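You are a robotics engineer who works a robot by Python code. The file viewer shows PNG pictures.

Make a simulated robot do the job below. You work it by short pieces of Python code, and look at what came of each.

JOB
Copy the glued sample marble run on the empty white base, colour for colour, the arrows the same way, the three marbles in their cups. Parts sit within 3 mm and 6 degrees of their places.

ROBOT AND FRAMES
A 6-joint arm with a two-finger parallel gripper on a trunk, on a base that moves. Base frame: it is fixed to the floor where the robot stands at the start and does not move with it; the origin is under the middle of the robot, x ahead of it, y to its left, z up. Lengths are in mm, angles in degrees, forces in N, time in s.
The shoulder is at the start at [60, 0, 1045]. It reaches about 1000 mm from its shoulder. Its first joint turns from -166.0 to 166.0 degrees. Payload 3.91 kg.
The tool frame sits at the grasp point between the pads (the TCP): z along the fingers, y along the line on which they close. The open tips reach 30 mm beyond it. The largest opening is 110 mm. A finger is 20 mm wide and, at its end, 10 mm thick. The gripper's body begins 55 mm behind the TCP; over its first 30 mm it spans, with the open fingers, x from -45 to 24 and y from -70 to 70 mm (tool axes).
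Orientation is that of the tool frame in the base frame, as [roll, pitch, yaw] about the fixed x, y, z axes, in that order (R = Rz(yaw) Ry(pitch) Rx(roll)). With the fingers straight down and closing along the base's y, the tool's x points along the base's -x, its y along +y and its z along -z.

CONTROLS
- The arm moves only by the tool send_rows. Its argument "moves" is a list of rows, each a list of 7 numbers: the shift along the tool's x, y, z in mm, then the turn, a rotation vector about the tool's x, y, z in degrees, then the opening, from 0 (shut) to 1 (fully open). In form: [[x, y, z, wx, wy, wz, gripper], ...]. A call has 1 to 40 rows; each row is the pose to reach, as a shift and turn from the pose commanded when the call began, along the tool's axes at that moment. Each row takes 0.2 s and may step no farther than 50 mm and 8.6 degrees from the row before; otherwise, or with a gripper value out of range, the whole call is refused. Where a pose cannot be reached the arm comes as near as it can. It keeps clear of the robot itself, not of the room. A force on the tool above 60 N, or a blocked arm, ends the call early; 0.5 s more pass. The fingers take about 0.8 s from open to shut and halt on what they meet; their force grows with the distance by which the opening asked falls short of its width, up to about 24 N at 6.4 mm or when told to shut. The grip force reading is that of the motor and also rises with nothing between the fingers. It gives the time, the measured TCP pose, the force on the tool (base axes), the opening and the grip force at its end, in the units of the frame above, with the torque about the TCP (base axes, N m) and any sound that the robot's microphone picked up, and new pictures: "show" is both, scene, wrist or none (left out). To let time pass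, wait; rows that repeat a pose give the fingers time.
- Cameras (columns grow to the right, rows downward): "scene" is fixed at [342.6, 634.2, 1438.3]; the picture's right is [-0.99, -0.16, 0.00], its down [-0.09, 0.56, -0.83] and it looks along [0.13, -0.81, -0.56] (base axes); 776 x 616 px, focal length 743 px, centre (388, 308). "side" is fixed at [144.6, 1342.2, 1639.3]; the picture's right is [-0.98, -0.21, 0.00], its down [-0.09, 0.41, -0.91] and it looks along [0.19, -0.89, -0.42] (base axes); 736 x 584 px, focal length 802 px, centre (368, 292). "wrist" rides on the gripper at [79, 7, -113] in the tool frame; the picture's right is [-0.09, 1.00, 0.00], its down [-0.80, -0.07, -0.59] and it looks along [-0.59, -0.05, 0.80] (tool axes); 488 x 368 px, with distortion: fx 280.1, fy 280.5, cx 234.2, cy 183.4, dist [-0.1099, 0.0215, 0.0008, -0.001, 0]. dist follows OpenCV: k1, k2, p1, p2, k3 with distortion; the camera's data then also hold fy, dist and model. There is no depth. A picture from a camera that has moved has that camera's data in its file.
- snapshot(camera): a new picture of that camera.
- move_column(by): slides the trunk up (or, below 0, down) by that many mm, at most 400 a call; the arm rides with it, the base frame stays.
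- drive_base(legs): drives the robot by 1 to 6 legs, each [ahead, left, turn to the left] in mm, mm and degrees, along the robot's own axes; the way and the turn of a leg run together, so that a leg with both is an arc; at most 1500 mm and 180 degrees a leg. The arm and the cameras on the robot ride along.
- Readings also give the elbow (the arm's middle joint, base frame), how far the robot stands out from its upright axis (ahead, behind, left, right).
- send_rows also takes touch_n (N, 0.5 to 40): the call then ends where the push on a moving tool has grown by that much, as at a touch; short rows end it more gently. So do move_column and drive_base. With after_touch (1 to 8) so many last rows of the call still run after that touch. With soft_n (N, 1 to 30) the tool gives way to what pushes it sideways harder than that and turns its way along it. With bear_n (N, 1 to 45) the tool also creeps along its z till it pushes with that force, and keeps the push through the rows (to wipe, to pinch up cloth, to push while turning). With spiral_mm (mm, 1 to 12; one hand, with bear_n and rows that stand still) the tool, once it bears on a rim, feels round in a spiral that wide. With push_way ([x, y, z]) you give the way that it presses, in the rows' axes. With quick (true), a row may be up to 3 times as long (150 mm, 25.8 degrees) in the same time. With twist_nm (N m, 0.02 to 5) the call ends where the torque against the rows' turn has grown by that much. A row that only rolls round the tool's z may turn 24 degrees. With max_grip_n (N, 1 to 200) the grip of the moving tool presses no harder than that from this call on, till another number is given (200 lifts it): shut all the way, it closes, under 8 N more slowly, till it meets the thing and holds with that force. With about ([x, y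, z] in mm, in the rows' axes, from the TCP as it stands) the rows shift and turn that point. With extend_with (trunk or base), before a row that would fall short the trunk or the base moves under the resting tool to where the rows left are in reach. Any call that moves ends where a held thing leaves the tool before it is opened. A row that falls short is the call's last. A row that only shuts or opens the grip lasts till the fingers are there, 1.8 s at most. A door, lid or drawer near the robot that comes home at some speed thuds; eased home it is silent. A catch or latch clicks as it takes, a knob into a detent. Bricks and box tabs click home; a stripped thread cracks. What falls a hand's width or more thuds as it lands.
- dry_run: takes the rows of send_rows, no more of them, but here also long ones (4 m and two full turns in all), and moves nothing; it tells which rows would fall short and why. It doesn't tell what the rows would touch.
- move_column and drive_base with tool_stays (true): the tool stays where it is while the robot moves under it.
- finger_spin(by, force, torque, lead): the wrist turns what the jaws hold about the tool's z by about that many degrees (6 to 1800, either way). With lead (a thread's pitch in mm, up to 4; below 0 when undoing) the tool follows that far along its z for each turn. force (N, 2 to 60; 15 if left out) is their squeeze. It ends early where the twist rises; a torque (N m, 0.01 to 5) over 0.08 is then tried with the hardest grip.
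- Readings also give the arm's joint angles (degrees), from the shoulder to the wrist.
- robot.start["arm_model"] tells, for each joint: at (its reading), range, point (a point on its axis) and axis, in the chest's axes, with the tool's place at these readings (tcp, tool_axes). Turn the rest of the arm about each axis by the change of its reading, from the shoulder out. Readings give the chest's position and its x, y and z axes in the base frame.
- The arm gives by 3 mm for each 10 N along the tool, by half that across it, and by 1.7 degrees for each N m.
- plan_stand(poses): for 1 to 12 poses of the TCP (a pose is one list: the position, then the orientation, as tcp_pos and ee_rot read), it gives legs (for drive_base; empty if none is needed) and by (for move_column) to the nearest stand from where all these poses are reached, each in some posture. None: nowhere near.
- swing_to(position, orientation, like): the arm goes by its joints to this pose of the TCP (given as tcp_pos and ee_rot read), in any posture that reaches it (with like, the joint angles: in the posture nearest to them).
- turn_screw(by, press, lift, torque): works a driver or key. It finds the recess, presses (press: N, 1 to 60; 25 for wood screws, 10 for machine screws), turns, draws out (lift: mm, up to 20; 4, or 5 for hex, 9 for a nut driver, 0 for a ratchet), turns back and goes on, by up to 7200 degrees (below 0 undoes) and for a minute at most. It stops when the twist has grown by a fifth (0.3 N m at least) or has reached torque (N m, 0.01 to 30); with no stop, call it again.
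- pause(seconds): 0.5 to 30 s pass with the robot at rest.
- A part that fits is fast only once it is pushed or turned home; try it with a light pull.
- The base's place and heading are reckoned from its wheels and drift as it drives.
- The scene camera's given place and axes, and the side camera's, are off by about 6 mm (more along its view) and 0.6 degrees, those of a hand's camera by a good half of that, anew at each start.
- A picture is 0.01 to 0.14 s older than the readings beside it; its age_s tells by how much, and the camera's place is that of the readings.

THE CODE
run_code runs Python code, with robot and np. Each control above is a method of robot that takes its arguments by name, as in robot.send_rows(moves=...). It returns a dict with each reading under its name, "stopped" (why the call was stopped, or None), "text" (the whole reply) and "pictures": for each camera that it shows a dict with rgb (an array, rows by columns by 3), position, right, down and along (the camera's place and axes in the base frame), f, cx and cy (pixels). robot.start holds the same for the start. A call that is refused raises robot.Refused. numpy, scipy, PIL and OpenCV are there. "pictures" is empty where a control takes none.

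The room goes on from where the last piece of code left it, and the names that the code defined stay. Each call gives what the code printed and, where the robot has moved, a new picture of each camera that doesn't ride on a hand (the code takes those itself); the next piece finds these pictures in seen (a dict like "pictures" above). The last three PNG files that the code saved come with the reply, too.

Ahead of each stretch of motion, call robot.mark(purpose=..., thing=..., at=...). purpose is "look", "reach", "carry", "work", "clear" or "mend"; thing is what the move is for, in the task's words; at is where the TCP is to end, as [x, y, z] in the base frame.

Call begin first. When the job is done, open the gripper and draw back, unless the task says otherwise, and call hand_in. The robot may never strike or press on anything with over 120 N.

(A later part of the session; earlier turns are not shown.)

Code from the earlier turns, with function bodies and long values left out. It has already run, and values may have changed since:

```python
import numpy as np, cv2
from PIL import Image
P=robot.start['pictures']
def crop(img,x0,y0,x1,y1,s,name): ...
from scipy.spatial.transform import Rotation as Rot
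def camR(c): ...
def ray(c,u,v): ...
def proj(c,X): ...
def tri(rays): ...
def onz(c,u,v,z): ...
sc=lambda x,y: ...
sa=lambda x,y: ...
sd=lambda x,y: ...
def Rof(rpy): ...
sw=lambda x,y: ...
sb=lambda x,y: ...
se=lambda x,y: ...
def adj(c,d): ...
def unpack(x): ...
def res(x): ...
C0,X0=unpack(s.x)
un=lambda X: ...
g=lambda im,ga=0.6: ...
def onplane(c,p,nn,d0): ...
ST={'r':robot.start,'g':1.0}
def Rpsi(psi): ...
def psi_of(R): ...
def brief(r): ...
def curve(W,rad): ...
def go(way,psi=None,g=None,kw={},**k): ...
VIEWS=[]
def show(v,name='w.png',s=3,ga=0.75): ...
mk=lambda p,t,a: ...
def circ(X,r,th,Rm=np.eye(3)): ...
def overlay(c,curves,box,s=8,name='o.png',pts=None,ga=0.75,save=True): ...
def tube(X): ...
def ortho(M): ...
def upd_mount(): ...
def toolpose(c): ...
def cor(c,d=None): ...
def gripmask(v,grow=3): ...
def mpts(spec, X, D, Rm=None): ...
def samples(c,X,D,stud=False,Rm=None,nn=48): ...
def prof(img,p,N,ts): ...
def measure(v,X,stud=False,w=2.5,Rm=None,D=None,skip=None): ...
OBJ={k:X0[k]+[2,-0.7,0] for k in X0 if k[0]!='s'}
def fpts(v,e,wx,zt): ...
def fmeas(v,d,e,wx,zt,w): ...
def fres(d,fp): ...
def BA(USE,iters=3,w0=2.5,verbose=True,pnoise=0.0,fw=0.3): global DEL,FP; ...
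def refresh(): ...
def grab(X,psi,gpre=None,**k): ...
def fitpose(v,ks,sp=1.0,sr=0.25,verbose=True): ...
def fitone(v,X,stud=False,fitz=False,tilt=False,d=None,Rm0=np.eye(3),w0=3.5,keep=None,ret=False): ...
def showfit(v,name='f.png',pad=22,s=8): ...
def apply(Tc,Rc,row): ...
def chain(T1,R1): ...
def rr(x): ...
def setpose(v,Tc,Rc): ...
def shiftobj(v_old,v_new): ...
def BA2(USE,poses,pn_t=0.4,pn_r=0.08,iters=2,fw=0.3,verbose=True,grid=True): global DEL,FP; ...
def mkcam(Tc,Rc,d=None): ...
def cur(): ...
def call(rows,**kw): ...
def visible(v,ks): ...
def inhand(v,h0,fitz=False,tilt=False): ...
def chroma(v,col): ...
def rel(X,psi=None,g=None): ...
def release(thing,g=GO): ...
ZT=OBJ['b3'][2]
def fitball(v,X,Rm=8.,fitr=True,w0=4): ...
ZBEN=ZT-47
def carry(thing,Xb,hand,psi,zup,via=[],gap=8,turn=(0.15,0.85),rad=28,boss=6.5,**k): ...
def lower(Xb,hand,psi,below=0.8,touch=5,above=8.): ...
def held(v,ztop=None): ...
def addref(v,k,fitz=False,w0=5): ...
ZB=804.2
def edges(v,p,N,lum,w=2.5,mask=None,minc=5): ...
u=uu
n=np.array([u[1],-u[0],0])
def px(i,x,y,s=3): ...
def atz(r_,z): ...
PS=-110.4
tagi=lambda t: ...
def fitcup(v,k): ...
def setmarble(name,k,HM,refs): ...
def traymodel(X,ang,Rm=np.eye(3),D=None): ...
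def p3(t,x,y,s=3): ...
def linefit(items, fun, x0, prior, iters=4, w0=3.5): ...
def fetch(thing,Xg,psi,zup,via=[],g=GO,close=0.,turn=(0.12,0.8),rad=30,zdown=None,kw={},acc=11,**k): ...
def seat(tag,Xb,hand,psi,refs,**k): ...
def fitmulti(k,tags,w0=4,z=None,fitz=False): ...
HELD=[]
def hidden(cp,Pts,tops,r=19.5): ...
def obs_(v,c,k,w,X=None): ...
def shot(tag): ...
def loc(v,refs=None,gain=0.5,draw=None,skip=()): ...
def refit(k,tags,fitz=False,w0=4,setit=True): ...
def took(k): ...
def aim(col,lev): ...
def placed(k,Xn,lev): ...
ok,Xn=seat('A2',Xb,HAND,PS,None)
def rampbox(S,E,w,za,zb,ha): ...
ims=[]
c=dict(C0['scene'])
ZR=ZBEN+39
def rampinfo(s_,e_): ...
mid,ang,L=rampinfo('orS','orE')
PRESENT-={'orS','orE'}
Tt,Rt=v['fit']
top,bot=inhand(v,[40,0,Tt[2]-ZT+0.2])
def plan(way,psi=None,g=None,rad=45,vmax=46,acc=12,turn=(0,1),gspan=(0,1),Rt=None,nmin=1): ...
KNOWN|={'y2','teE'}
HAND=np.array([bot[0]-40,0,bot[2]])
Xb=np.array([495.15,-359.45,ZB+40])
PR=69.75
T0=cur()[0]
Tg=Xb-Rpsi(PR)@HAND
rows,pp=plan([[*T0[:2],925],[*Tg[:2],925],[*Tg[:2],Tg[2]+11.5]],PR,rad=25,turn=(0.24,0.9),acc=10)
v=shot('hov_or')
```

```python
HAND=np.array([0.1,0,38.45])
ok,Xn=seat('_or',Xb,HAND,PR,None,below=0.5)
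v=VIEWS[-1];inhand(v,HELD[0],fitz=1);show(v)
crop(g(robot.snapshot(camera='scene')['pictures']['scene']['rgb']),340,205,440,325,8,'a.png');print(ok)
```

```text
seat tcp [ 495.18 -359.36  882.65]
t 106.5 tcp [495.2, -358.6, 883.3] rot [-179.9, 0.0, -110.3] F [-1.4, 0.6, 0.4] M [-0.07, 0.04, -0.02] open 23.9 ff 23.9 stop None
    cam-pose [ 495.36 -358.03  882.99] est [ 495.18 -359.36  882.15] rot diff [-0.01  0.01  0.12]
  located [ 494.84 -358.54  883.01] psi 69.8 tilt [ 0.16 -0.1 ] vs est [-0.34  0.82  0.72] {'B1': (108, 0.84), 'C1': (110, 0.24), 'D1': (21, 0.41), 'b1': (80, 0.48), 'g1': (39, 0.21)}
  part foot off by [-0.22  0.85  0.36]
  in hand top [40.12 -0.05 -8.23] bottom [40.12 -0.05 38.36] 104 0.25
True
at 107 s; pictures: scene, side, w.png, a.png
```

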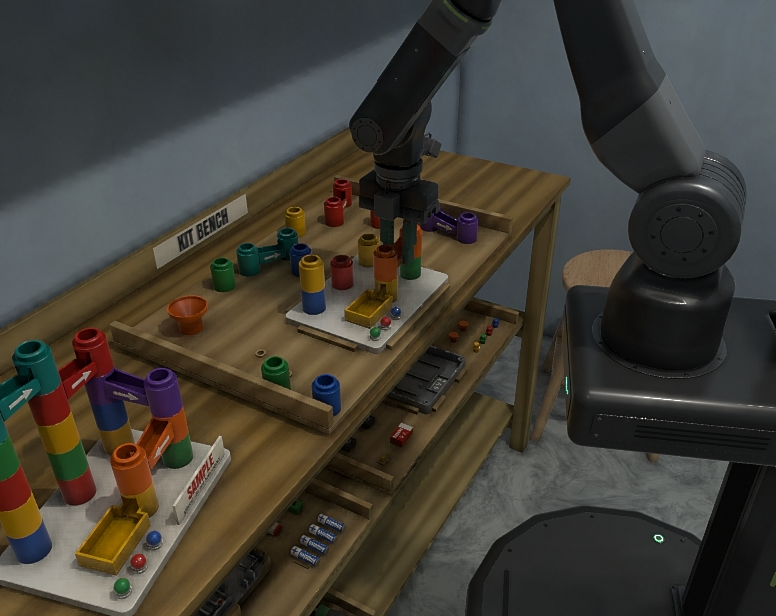

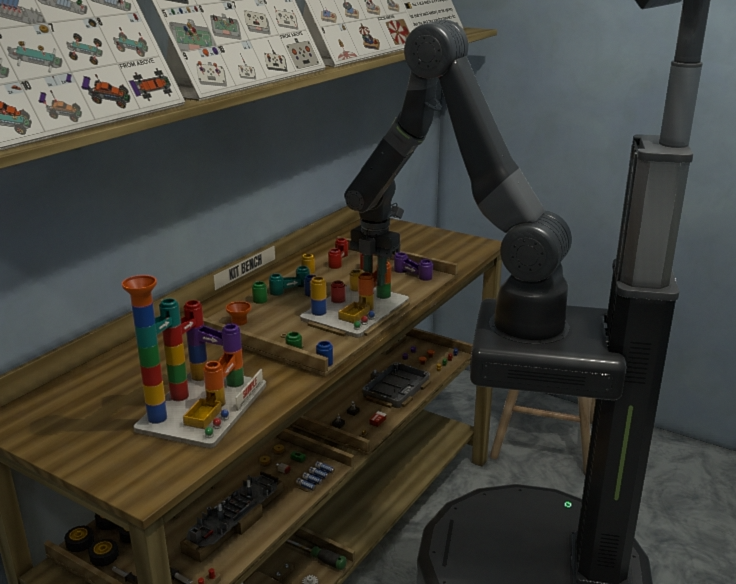

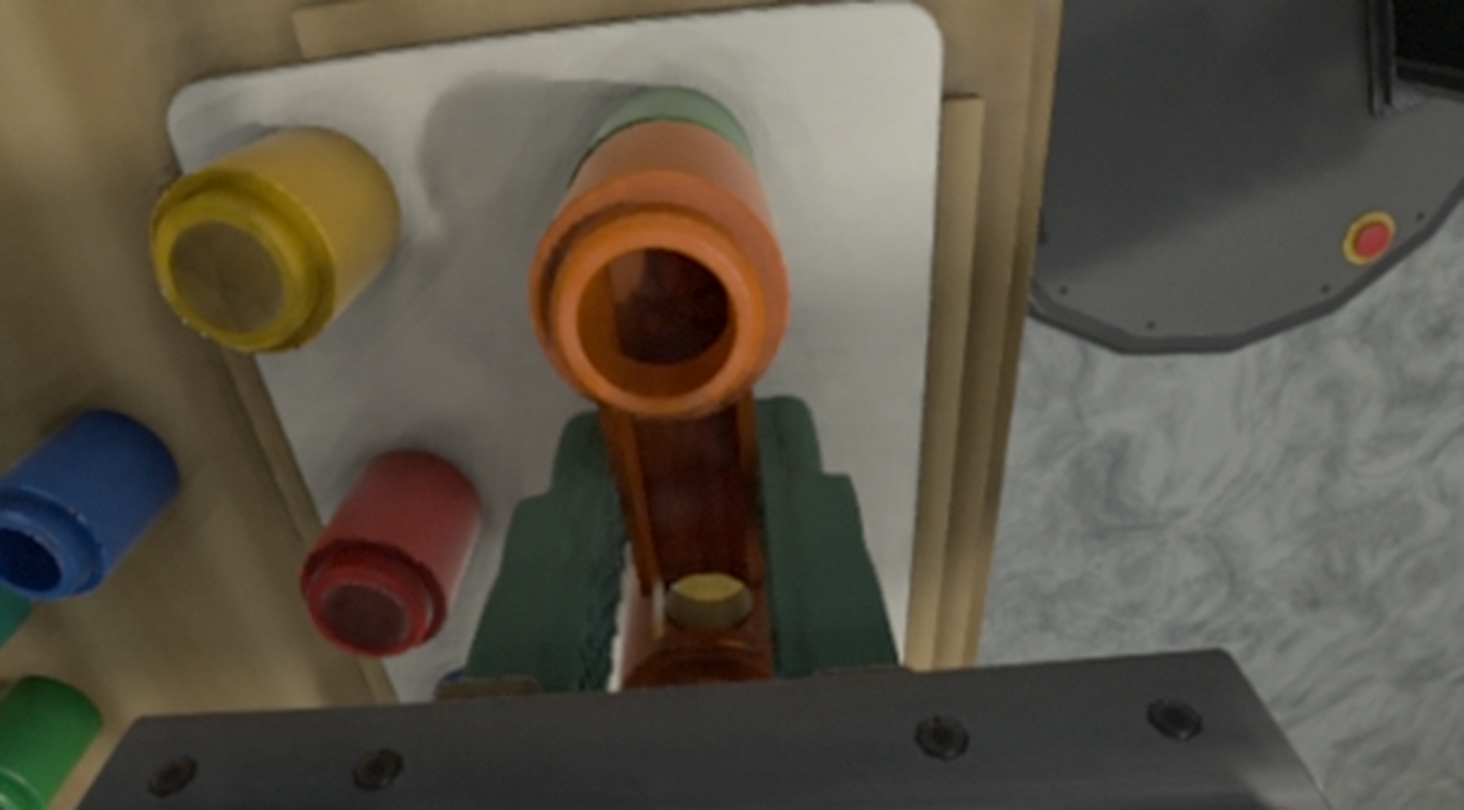

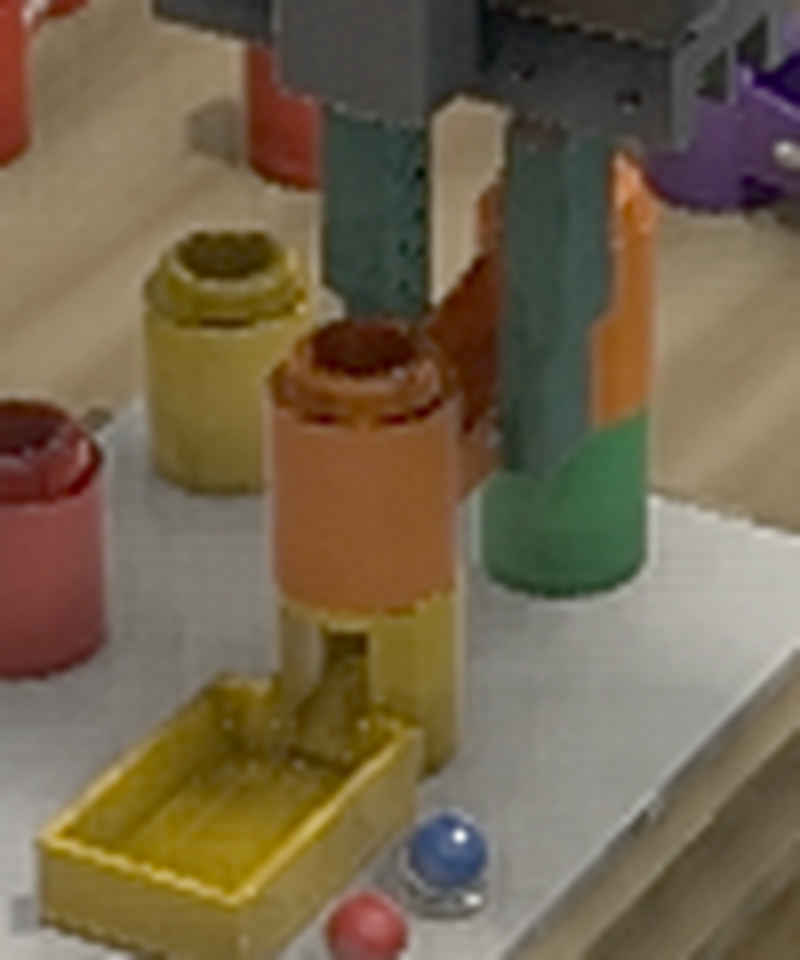

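```python
a_=np.array([np.cos(np.radians(69.8)),np.sin(np.radians(69.8)),0])
placed('D2',Xn-40*a_,2);placed('E2',Xn+40*a_,2);HELD[:]=[];release('orange ramp',42/110)
LINKS=[('teS','teE'),('redS','redE'),('purS','purE'),('D2','E2'),('C3','D3'),('B4','C4'),('A5','B5')]
OBJ['fun']=np.r_[X0['fun'][:2]+[1.5,-1],832.]
def clear(X,psi,op,skip=()):
    # least gap between hand boxes and the parts that stand
    Rt=Rpsi(psi);B=[]
    for sy in(-1,1):
        B+=[((-10,10),sorted((sy*op/2,sy*(op/2+11))),30),((-10,10),sorted((sy*op/2,sy*(op/2+18))),12)]
    B+=[((-48,26),(-72,72),-55),((40,112),(-28,40),-85)]
    obs=[(OBJ[k],18,k) for k in PRESENT if k not in skip]+([(OBJ['fun'],31,'fun')] if 'fun' not in skip else [])
    for s_,e_ in LINKS:
        if s_ in PRESENT and s_ not in skip: obs+=[(OBJ[s_]*(1-f)+OBJ[e_]*f-[0,0,16],12,s_+'~') for f in np.linspace(.2,.8,7)]
    for ur in(144.5+6,-421-6): obs+=[(np.r_[(ur*u+nn*n)[:2],822],6,'rail') for nn in np.arange(510,890,4.)]
    best=(999,None)
    for Pp,r_,k in obs:
        q=Rt.T@(Pp-X)
        for (x0,x1),(y0,y1),zt in B:
            dxy=np.hypot(max(x0-q[0],0,q[0]-x1),max(y0-q[1],0,q[1]-y1))-r_;dz=q[2]-zt
            d=dxy if dz<0 else (dz if dxy<0 else np.hypot(dz,dxy))
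            if d<best[0]: best=(round(float(d),1),k)
    return best
refit('b1',['hovA2','downA2','hov_or','down_or'])
for ps in range(-20,101,10): print(ps,clear(np.r_[OBJ['b1'][:2],840],ps,52,skip=('b1',)),clear(np.r_[OBJ['g3'][:2],840],ps,52,skip=('g3',)))
```

```text
t 107.4 tcp [495.5, -359.0, 883.2] rot [180.0, 0.0, -110.3] F [0.2, 0.3, -0.2] M [-0.02, -0.02, 0.01] open 41.9 ff 0.1 stop None
    mean force: [0.01, -0.27, 0.45]
    cam-pose [ 495.61 -358.45  882.93] est [ 495.01 -358.95  882.15] rot diff [-0.12  0.07  0.14]
   b1 [ 664.02 -396.1   839.05] moved [-0.1 -0.3 -0.3] [47, 25, 99, 79] 0.22
-20 (24.1, 'teE') (-4.9, 'rail')
-10 (17.4, 'teE') (-6.0, 'rail')
0 (9.9, 'teE') (-6.0, 'rail')
10 (3.5, 'teE') (-6.0, 'rail')
20 (-0.3, 'teE') (-6.0, 'rail')
30 (0.1, 'teE') (-6.0, 'rail')
40 (0.4, 'teE') (-6.0, 'rail')
50 (-0.6, 'teE') (-2.7, 'rail')
60 (1.9, 'teE') (2.8, 'rail')
70 (6.1, 'teS~') (8.5, 'rail')
80 (7.2, 'teS~') (2.3, 'rail')
90 (9.4, 'teS~') (-3.2, 'rail')
100 (12.9, 'teS~') (-6.0, 'rail')
at 107 s; pictures: scene, side
```

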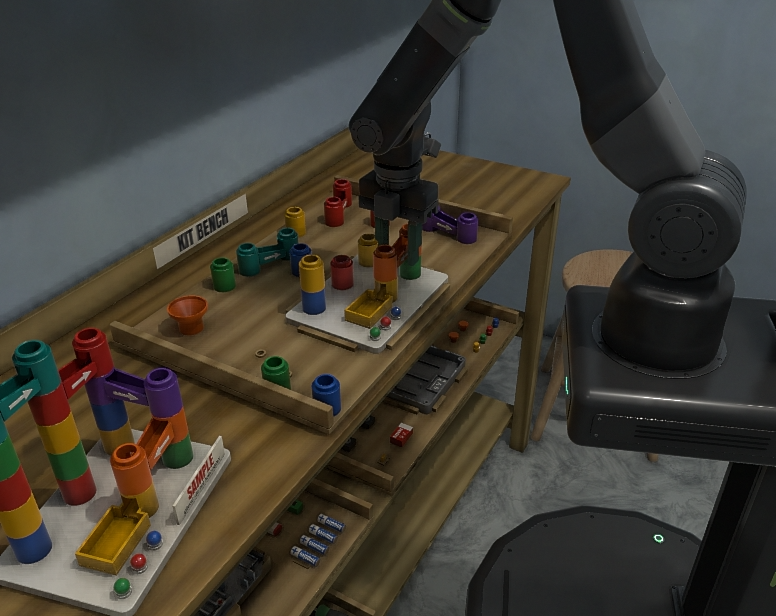

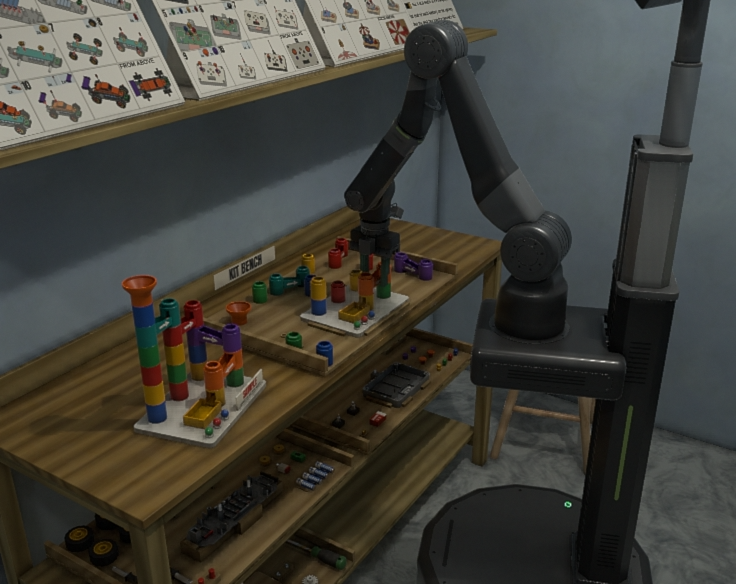

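```python
P2=69.6
fetch('green tube',[*OBJ['g3'][:2],ZT+0.8],P2,952,zdown=925,rad=28);took('g3')
v=shot('held_g3');loc(v,draw='w.png');HAND=held(v);showfit(v);HELD[:]=[HAND-[0,0,46.6]]
refit('B1',['hov_or','down_or','hovA2','downA2'],setit=False)
```

```text
t 112.4 tcp [619.4, -98.3, 841.2] rot [179.9, 0.0, -110.3] F [0.8, -0.3, -0.2] M [-0.02, 0.06, 0.04] open 34.0 ff 24.4 stop None
    cam-pose [619.01 -96.2  840.34] est [617.5  -95.91 840.17] rot diff [-0.1   0.04 -0.06]
  located [619.54 -96.96 840.42] psi 69.63 tilt [-0.07  0.02] vs est [ 2.04 -1.04  0.25] {'b3': (113, 0.17)}
  in hand top [-0.64  0.03  1.3 ] bottom [-6.40e-01  3.00e-02  4.79e+01] 68 0.44
   B1 [ 583.65 -349.68  850.7 ] moved [-0.3  0.3  0. ] [105, 103, 44, 26] 0.59
at 112 s; pictures: scene, side, w.png, f.png
```

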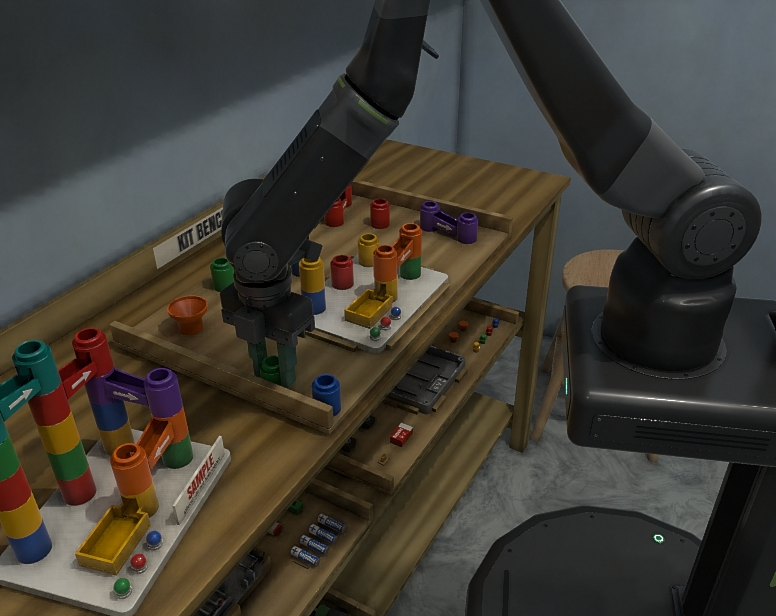

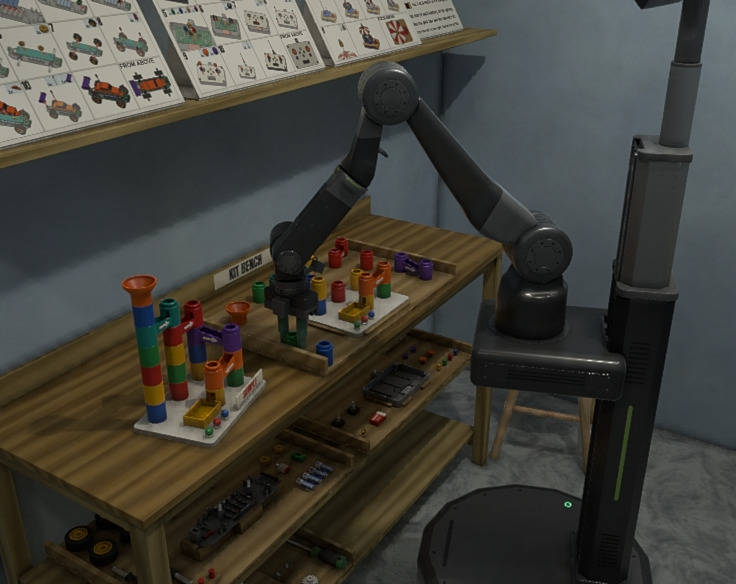

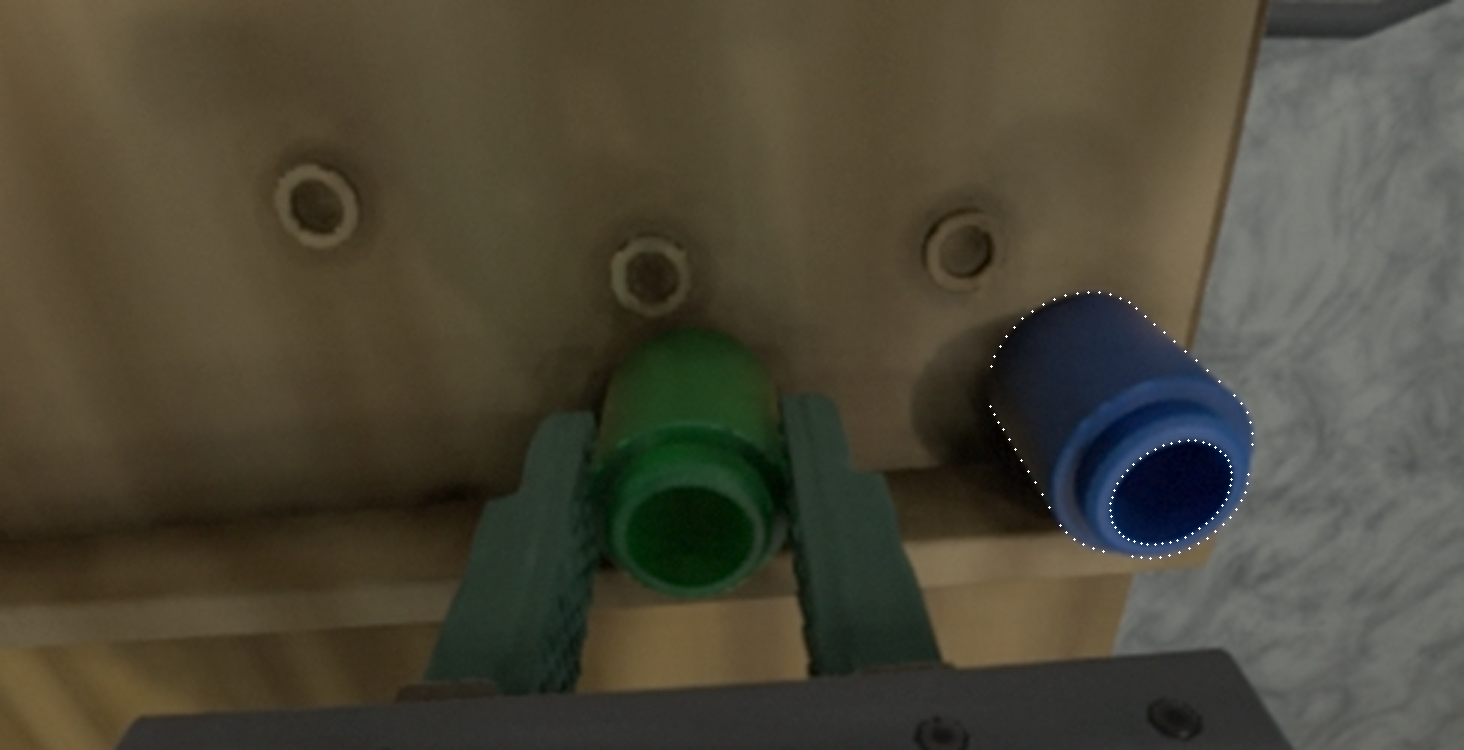

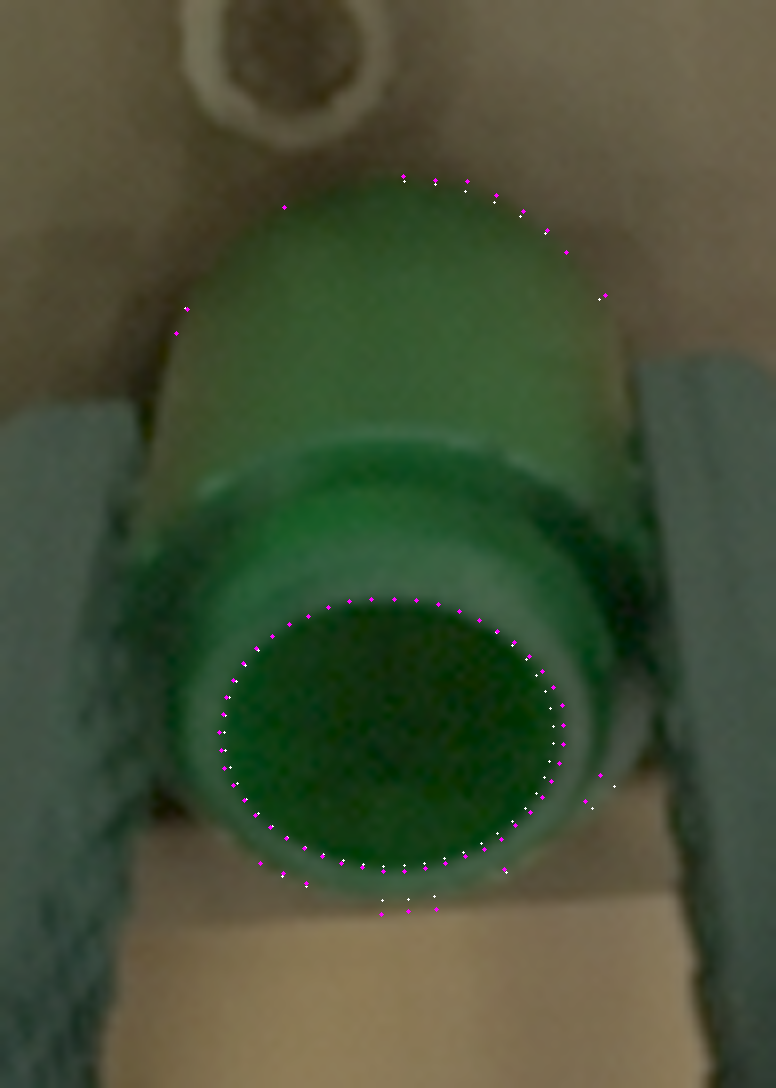

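```python
P0=-20.4
OBJ['B1']=np.array([583.8,-349.8,850.7])
Xb=aim('B',2)
carry('green tube',Xb,HAND,P0,962,gap=5,acc=10,rad=28,turn=(0.2,0.85))
v=shot('hovB2');loc(v,draw='w.png');refit('B1',['hovB2'],setit=False);inhand(v,HELD[0])
```

```text
t 116.8 tcp [582.4, -349.4, 902.2] rot [-179.9, -0.2, 159.5] F [1.0, -0.3, -0.8] M [0.0, -0.01, -0.01] open 34.0 ff 24.0 stop None
    cam-pose [ 582.53 -349.92  903.  ] est [ 583.27 -349.66  903.6 ] rot diff [0.02 0.22 0.03]
  located [ 582.37 -350.38  902.78] psi -20.59 tilt [-0.05  0.12] vs est [-0.9  -0.72 -0.82] {'A1': (32, 0.22), 'A2': (114, 0.31), 'B1': (30, 0.17), 'C1': (108, 0.15), 'D1': (8, 0.93), 'D2': (50, 0.87), 'E2': (31, 1.6), 'b1': (40, 0.65), 'r1': (55, 0.46)}
   B1 [ 583.94 -349.8   850.7 ] moved [ 0.1  0.  -0. ] [31] 0.16
  in hand top [-0.37  0.35  1.3 ] bottom [-0.37  0.35 47.9 ] 69 0.47
at 117 s; pictures: scene, side, w.png
```

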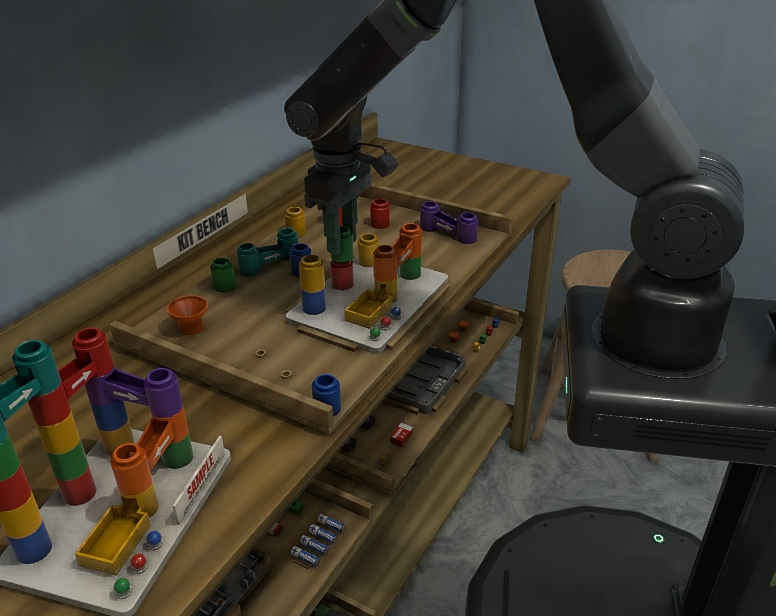

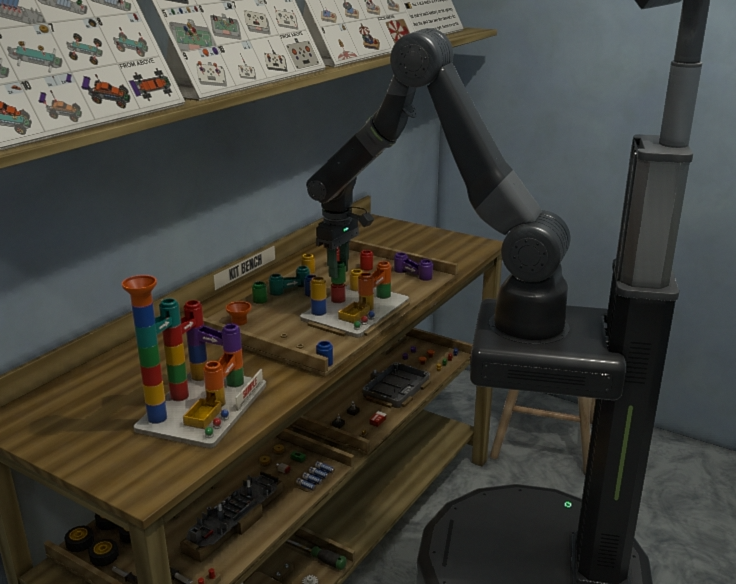

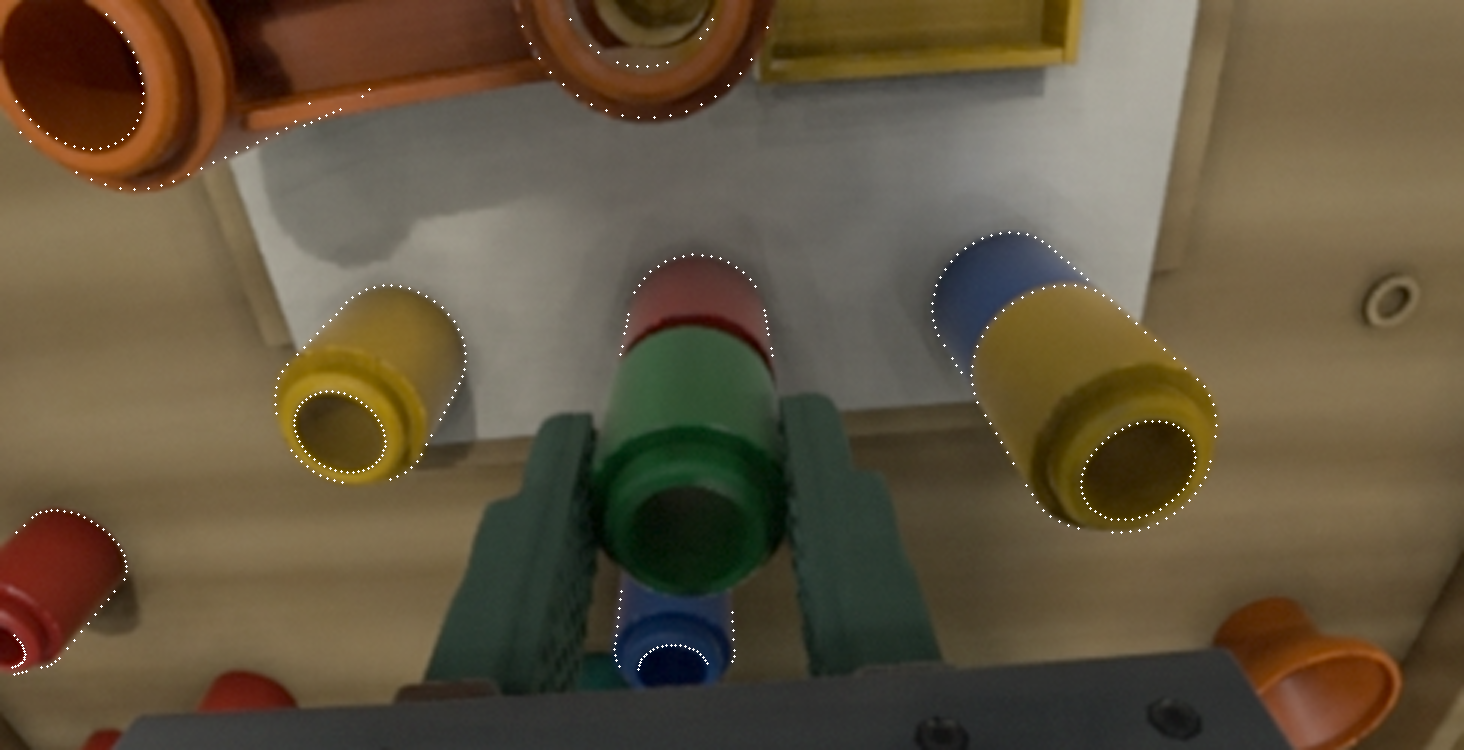

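```python
HAND=np.array([-0.5,0.1,47.8])
refit('D2',['hovB2']);refit('E2',['hovB2'])
ok,Xn=seat('B2',Xb,HAND,P0,None,below=0.5)
if ok:
    placed('B2',Xn,2);HELD[:]=[];release('green tube')
    print(clear(np.r_[OBJ['b1'][:2],840],P0,52,skip=('b1',)))
    fetch('blue tube',[*OBJ['b1'][:2],ZT+0.8],P0,945,zdown=935,rad=22);took('b1')
    v=shot('held_b1');loc(v,draw='w.png');HAND=held(v);showfit(v);HELD[:]=[HAND-[0,0,46.6]]
```

```text
D2 [ 481.75 -396.16  890.7 ] moved [ 0.6 -0.  -0. ] [52] 0.12
   E2 [ 509.47 -321.51  890.7 ] moved [ 0.7 -0.4 -0. ] [36] 0.19
  seat tcp [ 583.38 -349.78  892.  ]
t 118.2 tcp [583.2, -349.6, 892.4] rot [-179.9, -0.2, 159.5] F [0.3, 0.2, 1.4] M [0.01, 0.02, -0.01] open 34.0 ff 24.2 stop None
    cam-pose [ 583.32 -349.96  891.67] est [ 583.38 -349.78  891.5 ] rot diff [0.1  0.18 0.07]
  located [ 583.22 -350.27  892.06] psi -20.6 tilt [-0.04  0.07] vs est [-0.15 -0.49  0.09] {'A1': (32, 0.25), 'A2': (116, 0.27), 'B1': (31, 0.16), 'C1': (110, 0.17), 'D2': (41, 0.12), 'E2': (39, 0.28), 'b1': (16, 0.64), 'r1': (36, 0.57)}
  part foot off by [-0.2  -0.44  0.06]
t 119.0 tcp [582.8, -349.8, 891.9] rot [-180.0, -0.2, 159.5] F [0.5, -0.8, -0.1] M [0.02, 0.0, 0.0] open 52.2 ff 0.1 stop None
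    mean force: [0.01, 0.02, 0.61]
    cam-pose [ 582.92 -350.08  891.18] est [ 583.3  -350.02  891.5 ] rot diff [ 0.1   0.22 -0.  ]
(24.4, 'teE')
t 122.5 tcp [663.7, -395.9, 840.3] rot [-179.8, 0.1, 159.5] F [0.2, -0.4, -0.8] M [-0.02, -0.02, -0.01] open 36.2 ff 24.1 stop None
    cam-pose [ 666.06 -396.54  840.15] est [ 664.02 -396.1   840.17] rot diff [ 0.21 -0.16  0.11]
  located [ 664.02 -395.69  840.79] psi -20.45 tilt [ 0.14 -0.13] vs est [-0.01  0.41  0.63] {'C1': (30, 0.2), 'g1': (19, 0.06), 'y2': (12, 0.92)}
  in hand top [-0.6  -0.09  1.68] bottom [-0.6  -0.09 48.27] 78 0.3
at 123 s; pictures: scene, side, w.png, f.png
```

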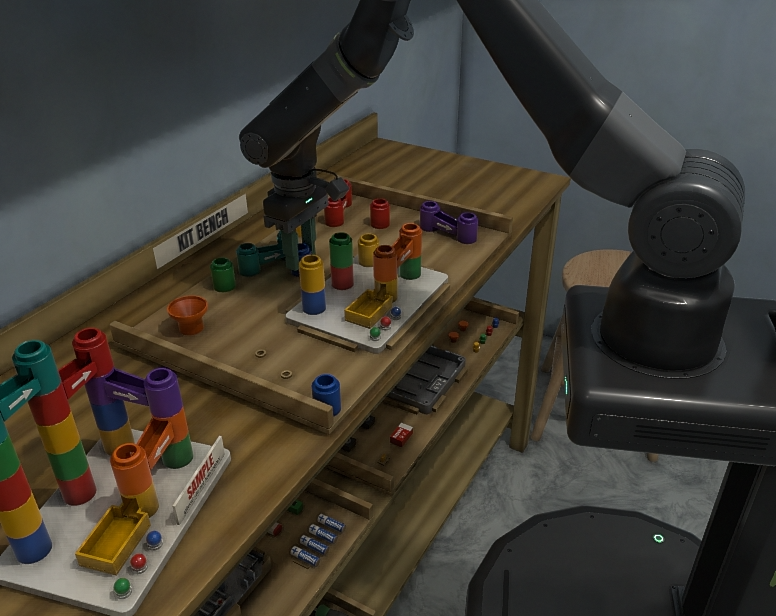

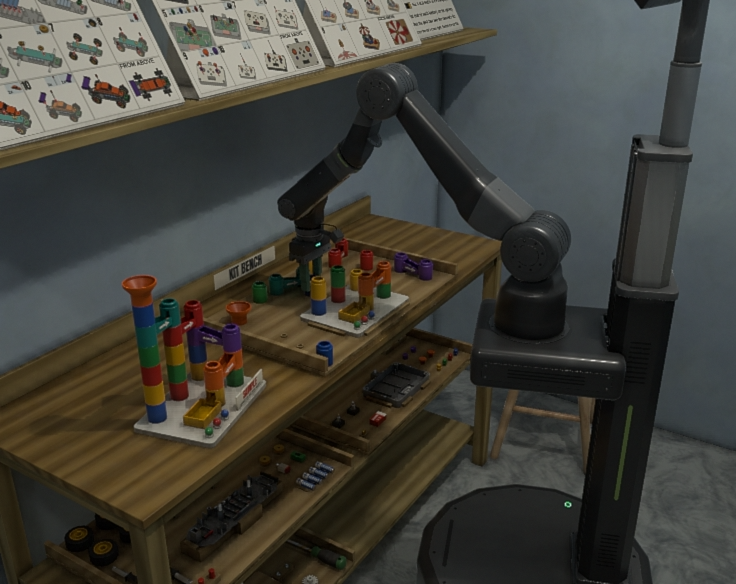

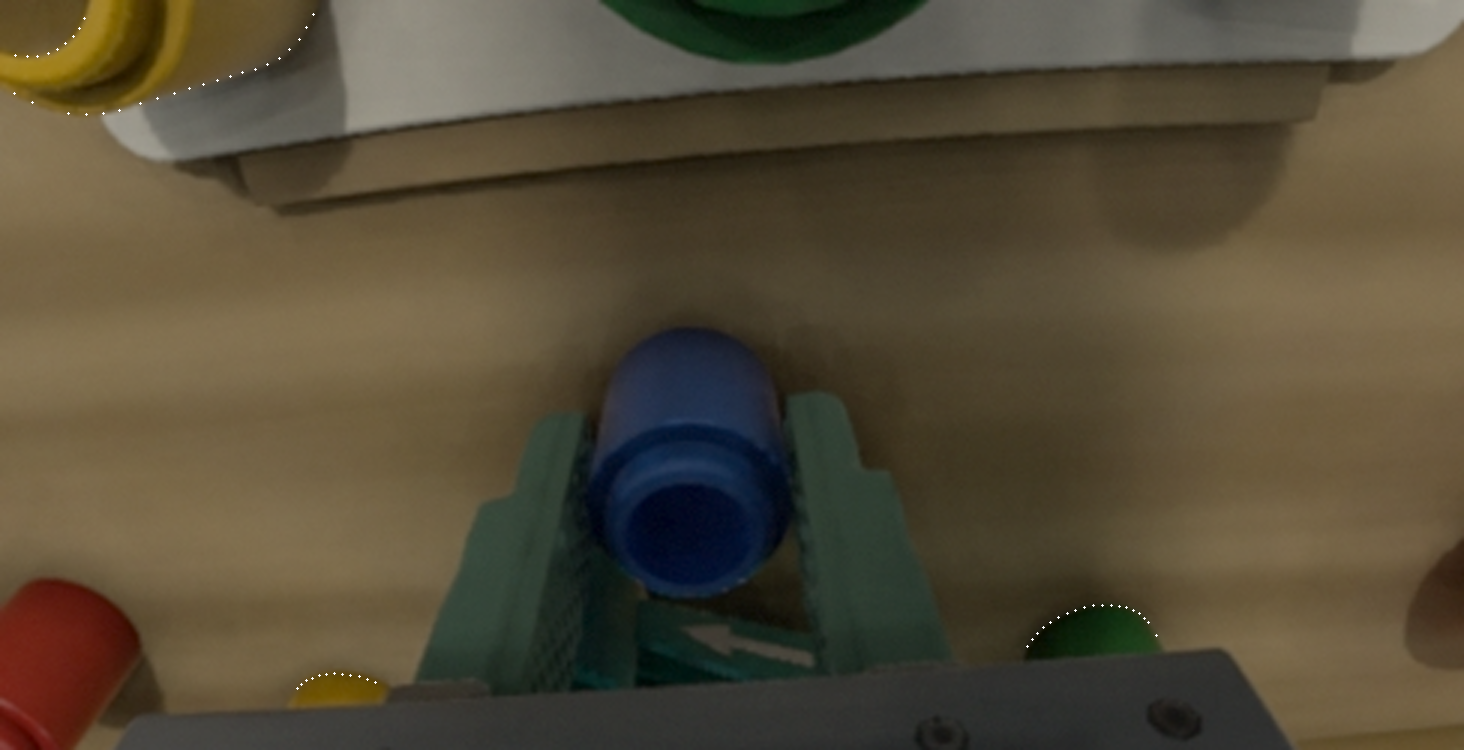

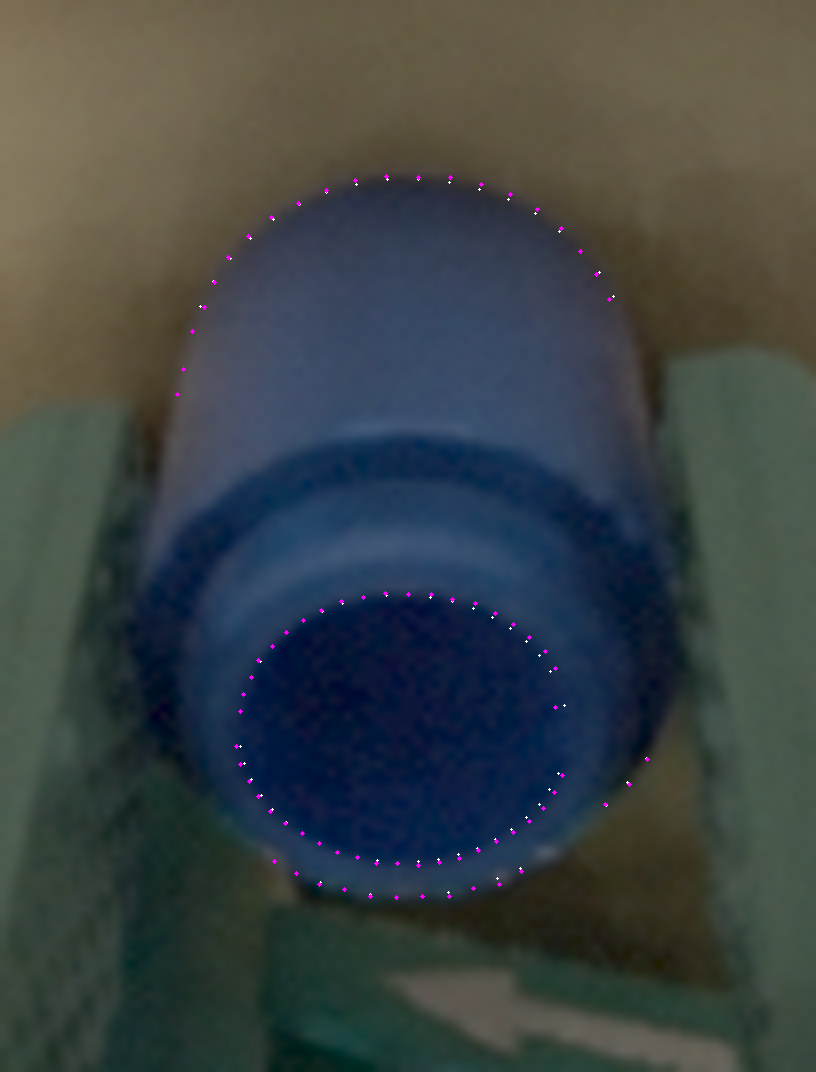

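```python
Xb=aim('C',2)
carry('blue tube',Xb,HAND,P0,932,gap=5,acc=9,vmax=42,rad=25)
v=shot('hovC2');loc(v,draw='w.png');refit('C1',['hovC2'],setit=False);refit('B2',['hovC2']);inhand(v,HELD[0]);print(Xb)
```

```text
t 125.1 tcp [555.4, -426.6, 904.6] rot [-179.8, 0.1, 159.5] F [0.6, -0.7, -0.6] M [-0.01, 0.0, 0.0] open 36.2 ff 24.2 stop None
    cam-pose [ 555.89 -425.83  903.08] est [ 555.08 -424.72  903.97] rot diff [ 0.21 -0.04  0.01]
  located [ 555.45 -426.32  903.46] psi -20.47 tilt [ 0.16 -0.14] vs est [ 0.37 -1.6  -0.52] {'A1': (35, 0.19), 'A2': (34, 0.59), 'B1': (30, 0.23), 'B2': (103, 0.33), 'C1': (38, 0.24), 'D2': (38, 0.39), 'E2': (26, 0.59), 'purS': (30, 1.2), 'r1': (117, 0.26)}
   C1 [ 555.38 -425.31  850.7 ] moved [ 0.1 -0.1 -0. ] [37] 0.18
   B2 [ 583.74 -350.2   890.7 ] moved [ 0.1  0.1 -0. ] [102] 0.28
  in hand top [-0.32  0.07  1.67] bottom [-0.32  0.07 48.27] 82 0.33
[ 555.60881569 -425.0178111   844.2       ]
at 125 s; pictures: scene, side, w.png
```

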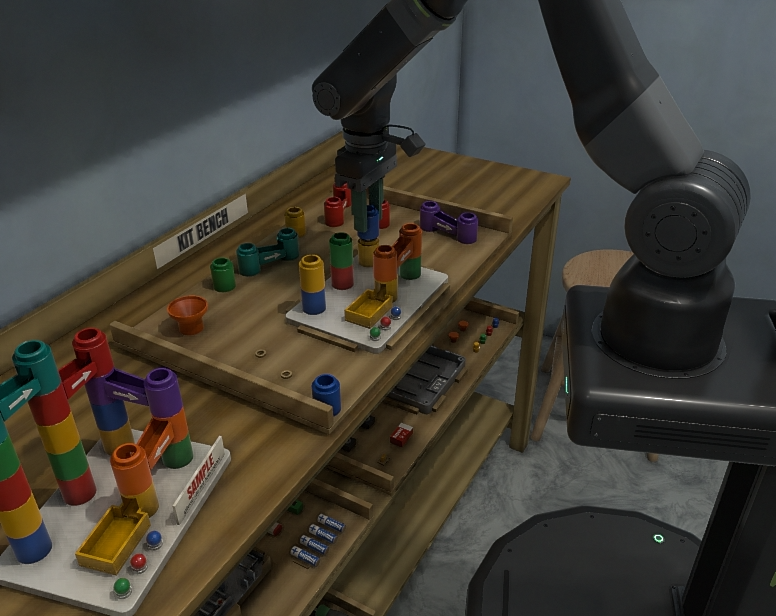

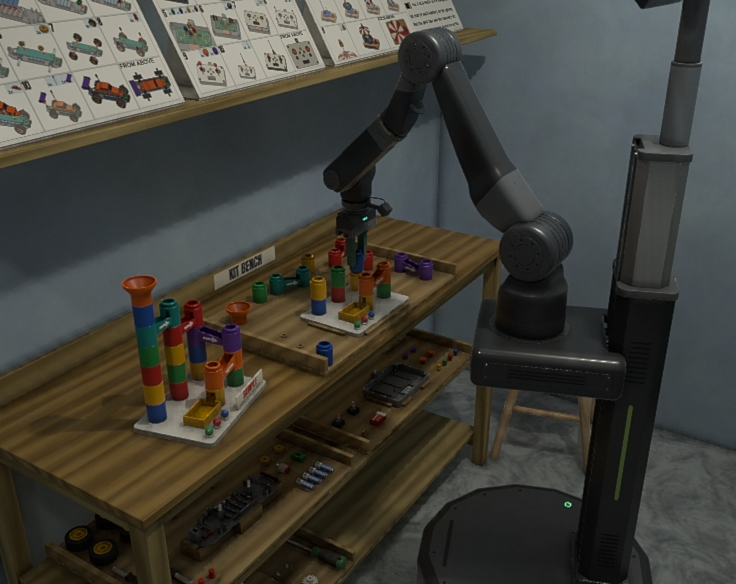

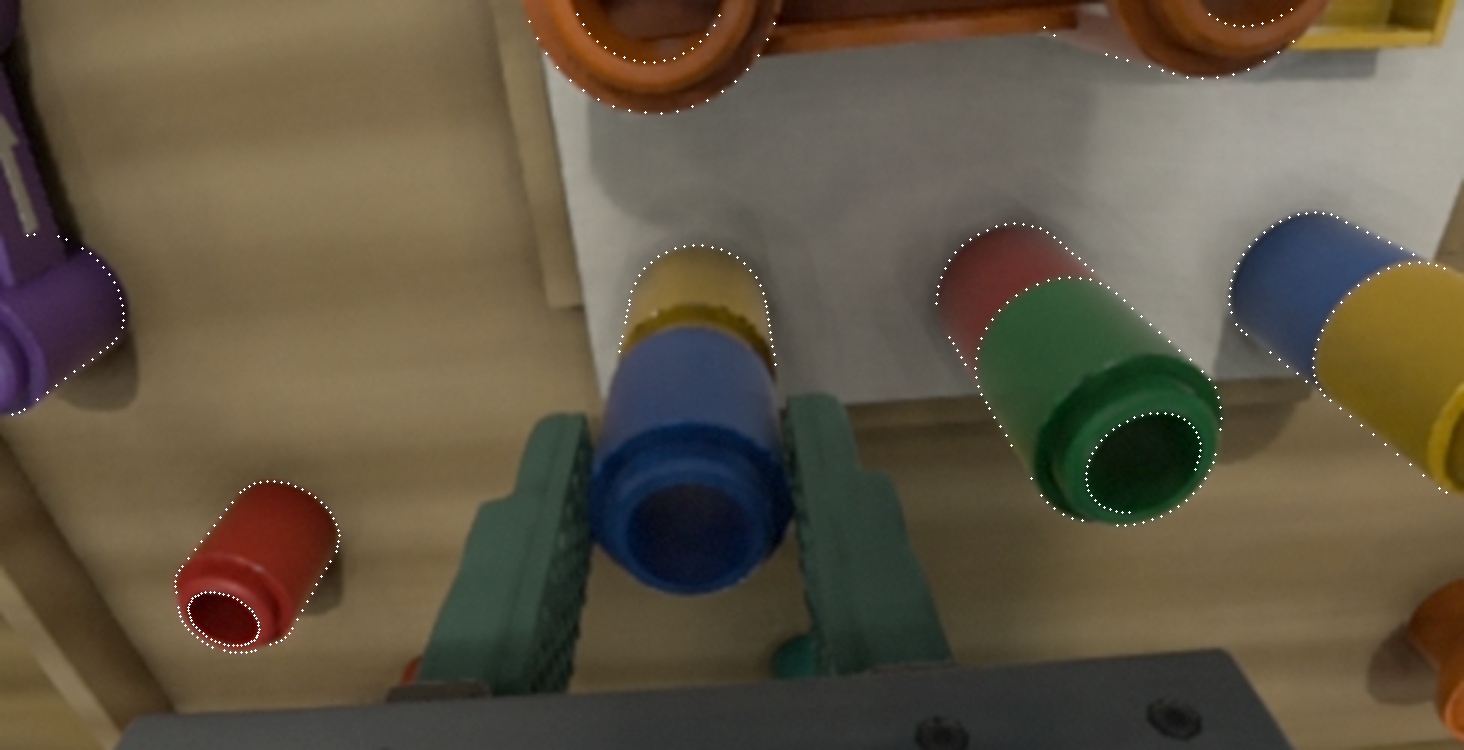

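```python
HAND=np.array([-0.4,0.05,48.1]);ST['est']=(ST['est'][0]+[0.05,-0.2,0],ST['est'][1])
ok,Xn=seat('C2',Xb,HAND,P0,None,below=0.5)
if ok:
    placed('C2',Xn,2);HELD[:]=[];release('blue tube')
    refit('r1',['hovC2','downC2']);print(clear(np.r_[OBJ['r1'][:2],840],P0,52,skip=('r1',)))
    fetch('red tube',[*OBJ['r1'][:2],ZT+0.6],P0,945,zdown=920,rad=24);took('r1')
    v=shot('held_r1');loc(v,draw='w.png');HAND=held(v);showfit(v);HELD[:]=[HAND-[0,0,46.6]]
```

```text
seat tcp [ 555.22 -424.93  892.3 ]
t 126.5 tcp [554.1, -424.4, 891.7] rot [-179.8, 0.1, 159.5] F [0.0, 0.0, 0.8] M [0.0, 0.01, 0.01] open 36.2 ff 24.2 stop None
    cam-pose [ 554.59 -423.87  891.66] est [ 555.22 -424.93  891.8 ] rot diff [ 0.2  -0.1   0.02]
  located [ 554.85 -424.49  892.12] psi -20.45 tilt [ 0.15 -0.19] vs est [-0.36  0.44  0.05] {'A1': (36, 0.21), 'B1': (30, 0.25), 'B2': (102, 0.28), 'C1': (29, 0.21), 'D2': (41, 0.49), 'E2': (34, 0.47), 'purS': (18, 1.61), 'r1': (115, 0.21)}
  part foot off by [-0.26  0.26 -0.18]
t 127.3 tcp [554.0, -424.3, 891.8] rot [-179.8, 0.0, 159.5] F [0.4, -0.7, -0.4] M [0.03, -0.01, -0.01] open 52.0 ff 0.0 stop None
    mean force: [-0.14, 0.3, 0.3]
    cam-pose [ 554.48 -423.82  891.87] est [ 555.03 -424.71  891.8 ] rot diff [0.15 0.02 0.01]
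   r1 [ 564.44 -582.03  839.37] moved [-0.2 -0.  -0. ] [118, 118] 0.22
(29.3, 'rail')
t 131.4 tcp [564.6, -582.0, 841.3] rot [-179.9, -0.3, 159.7] F [-0.5, -0.1, 0.7] M [0.01, 0.0, 0.04] open 34.0 ff 23.7 stop None
    cam-pose [ 565.41 -580.15  841.96] est [ 564.44 -582.03  839.97] rot diff [0.03 0.18 0.01]
  located [ 564.2  -581.64  841.78] psi -20.42 tilt [-0.03  0.08] vs est [-0.23  0.39  1.81] {'purS': (47, 0.1), 'teE': (72, 0.43)}
  in hand top [-0.76  0.13  2.66] bottom [-0.76  0.13 49.25] 79 0.23
at 131 s; pictures: scene, side, w.png, f.png
```

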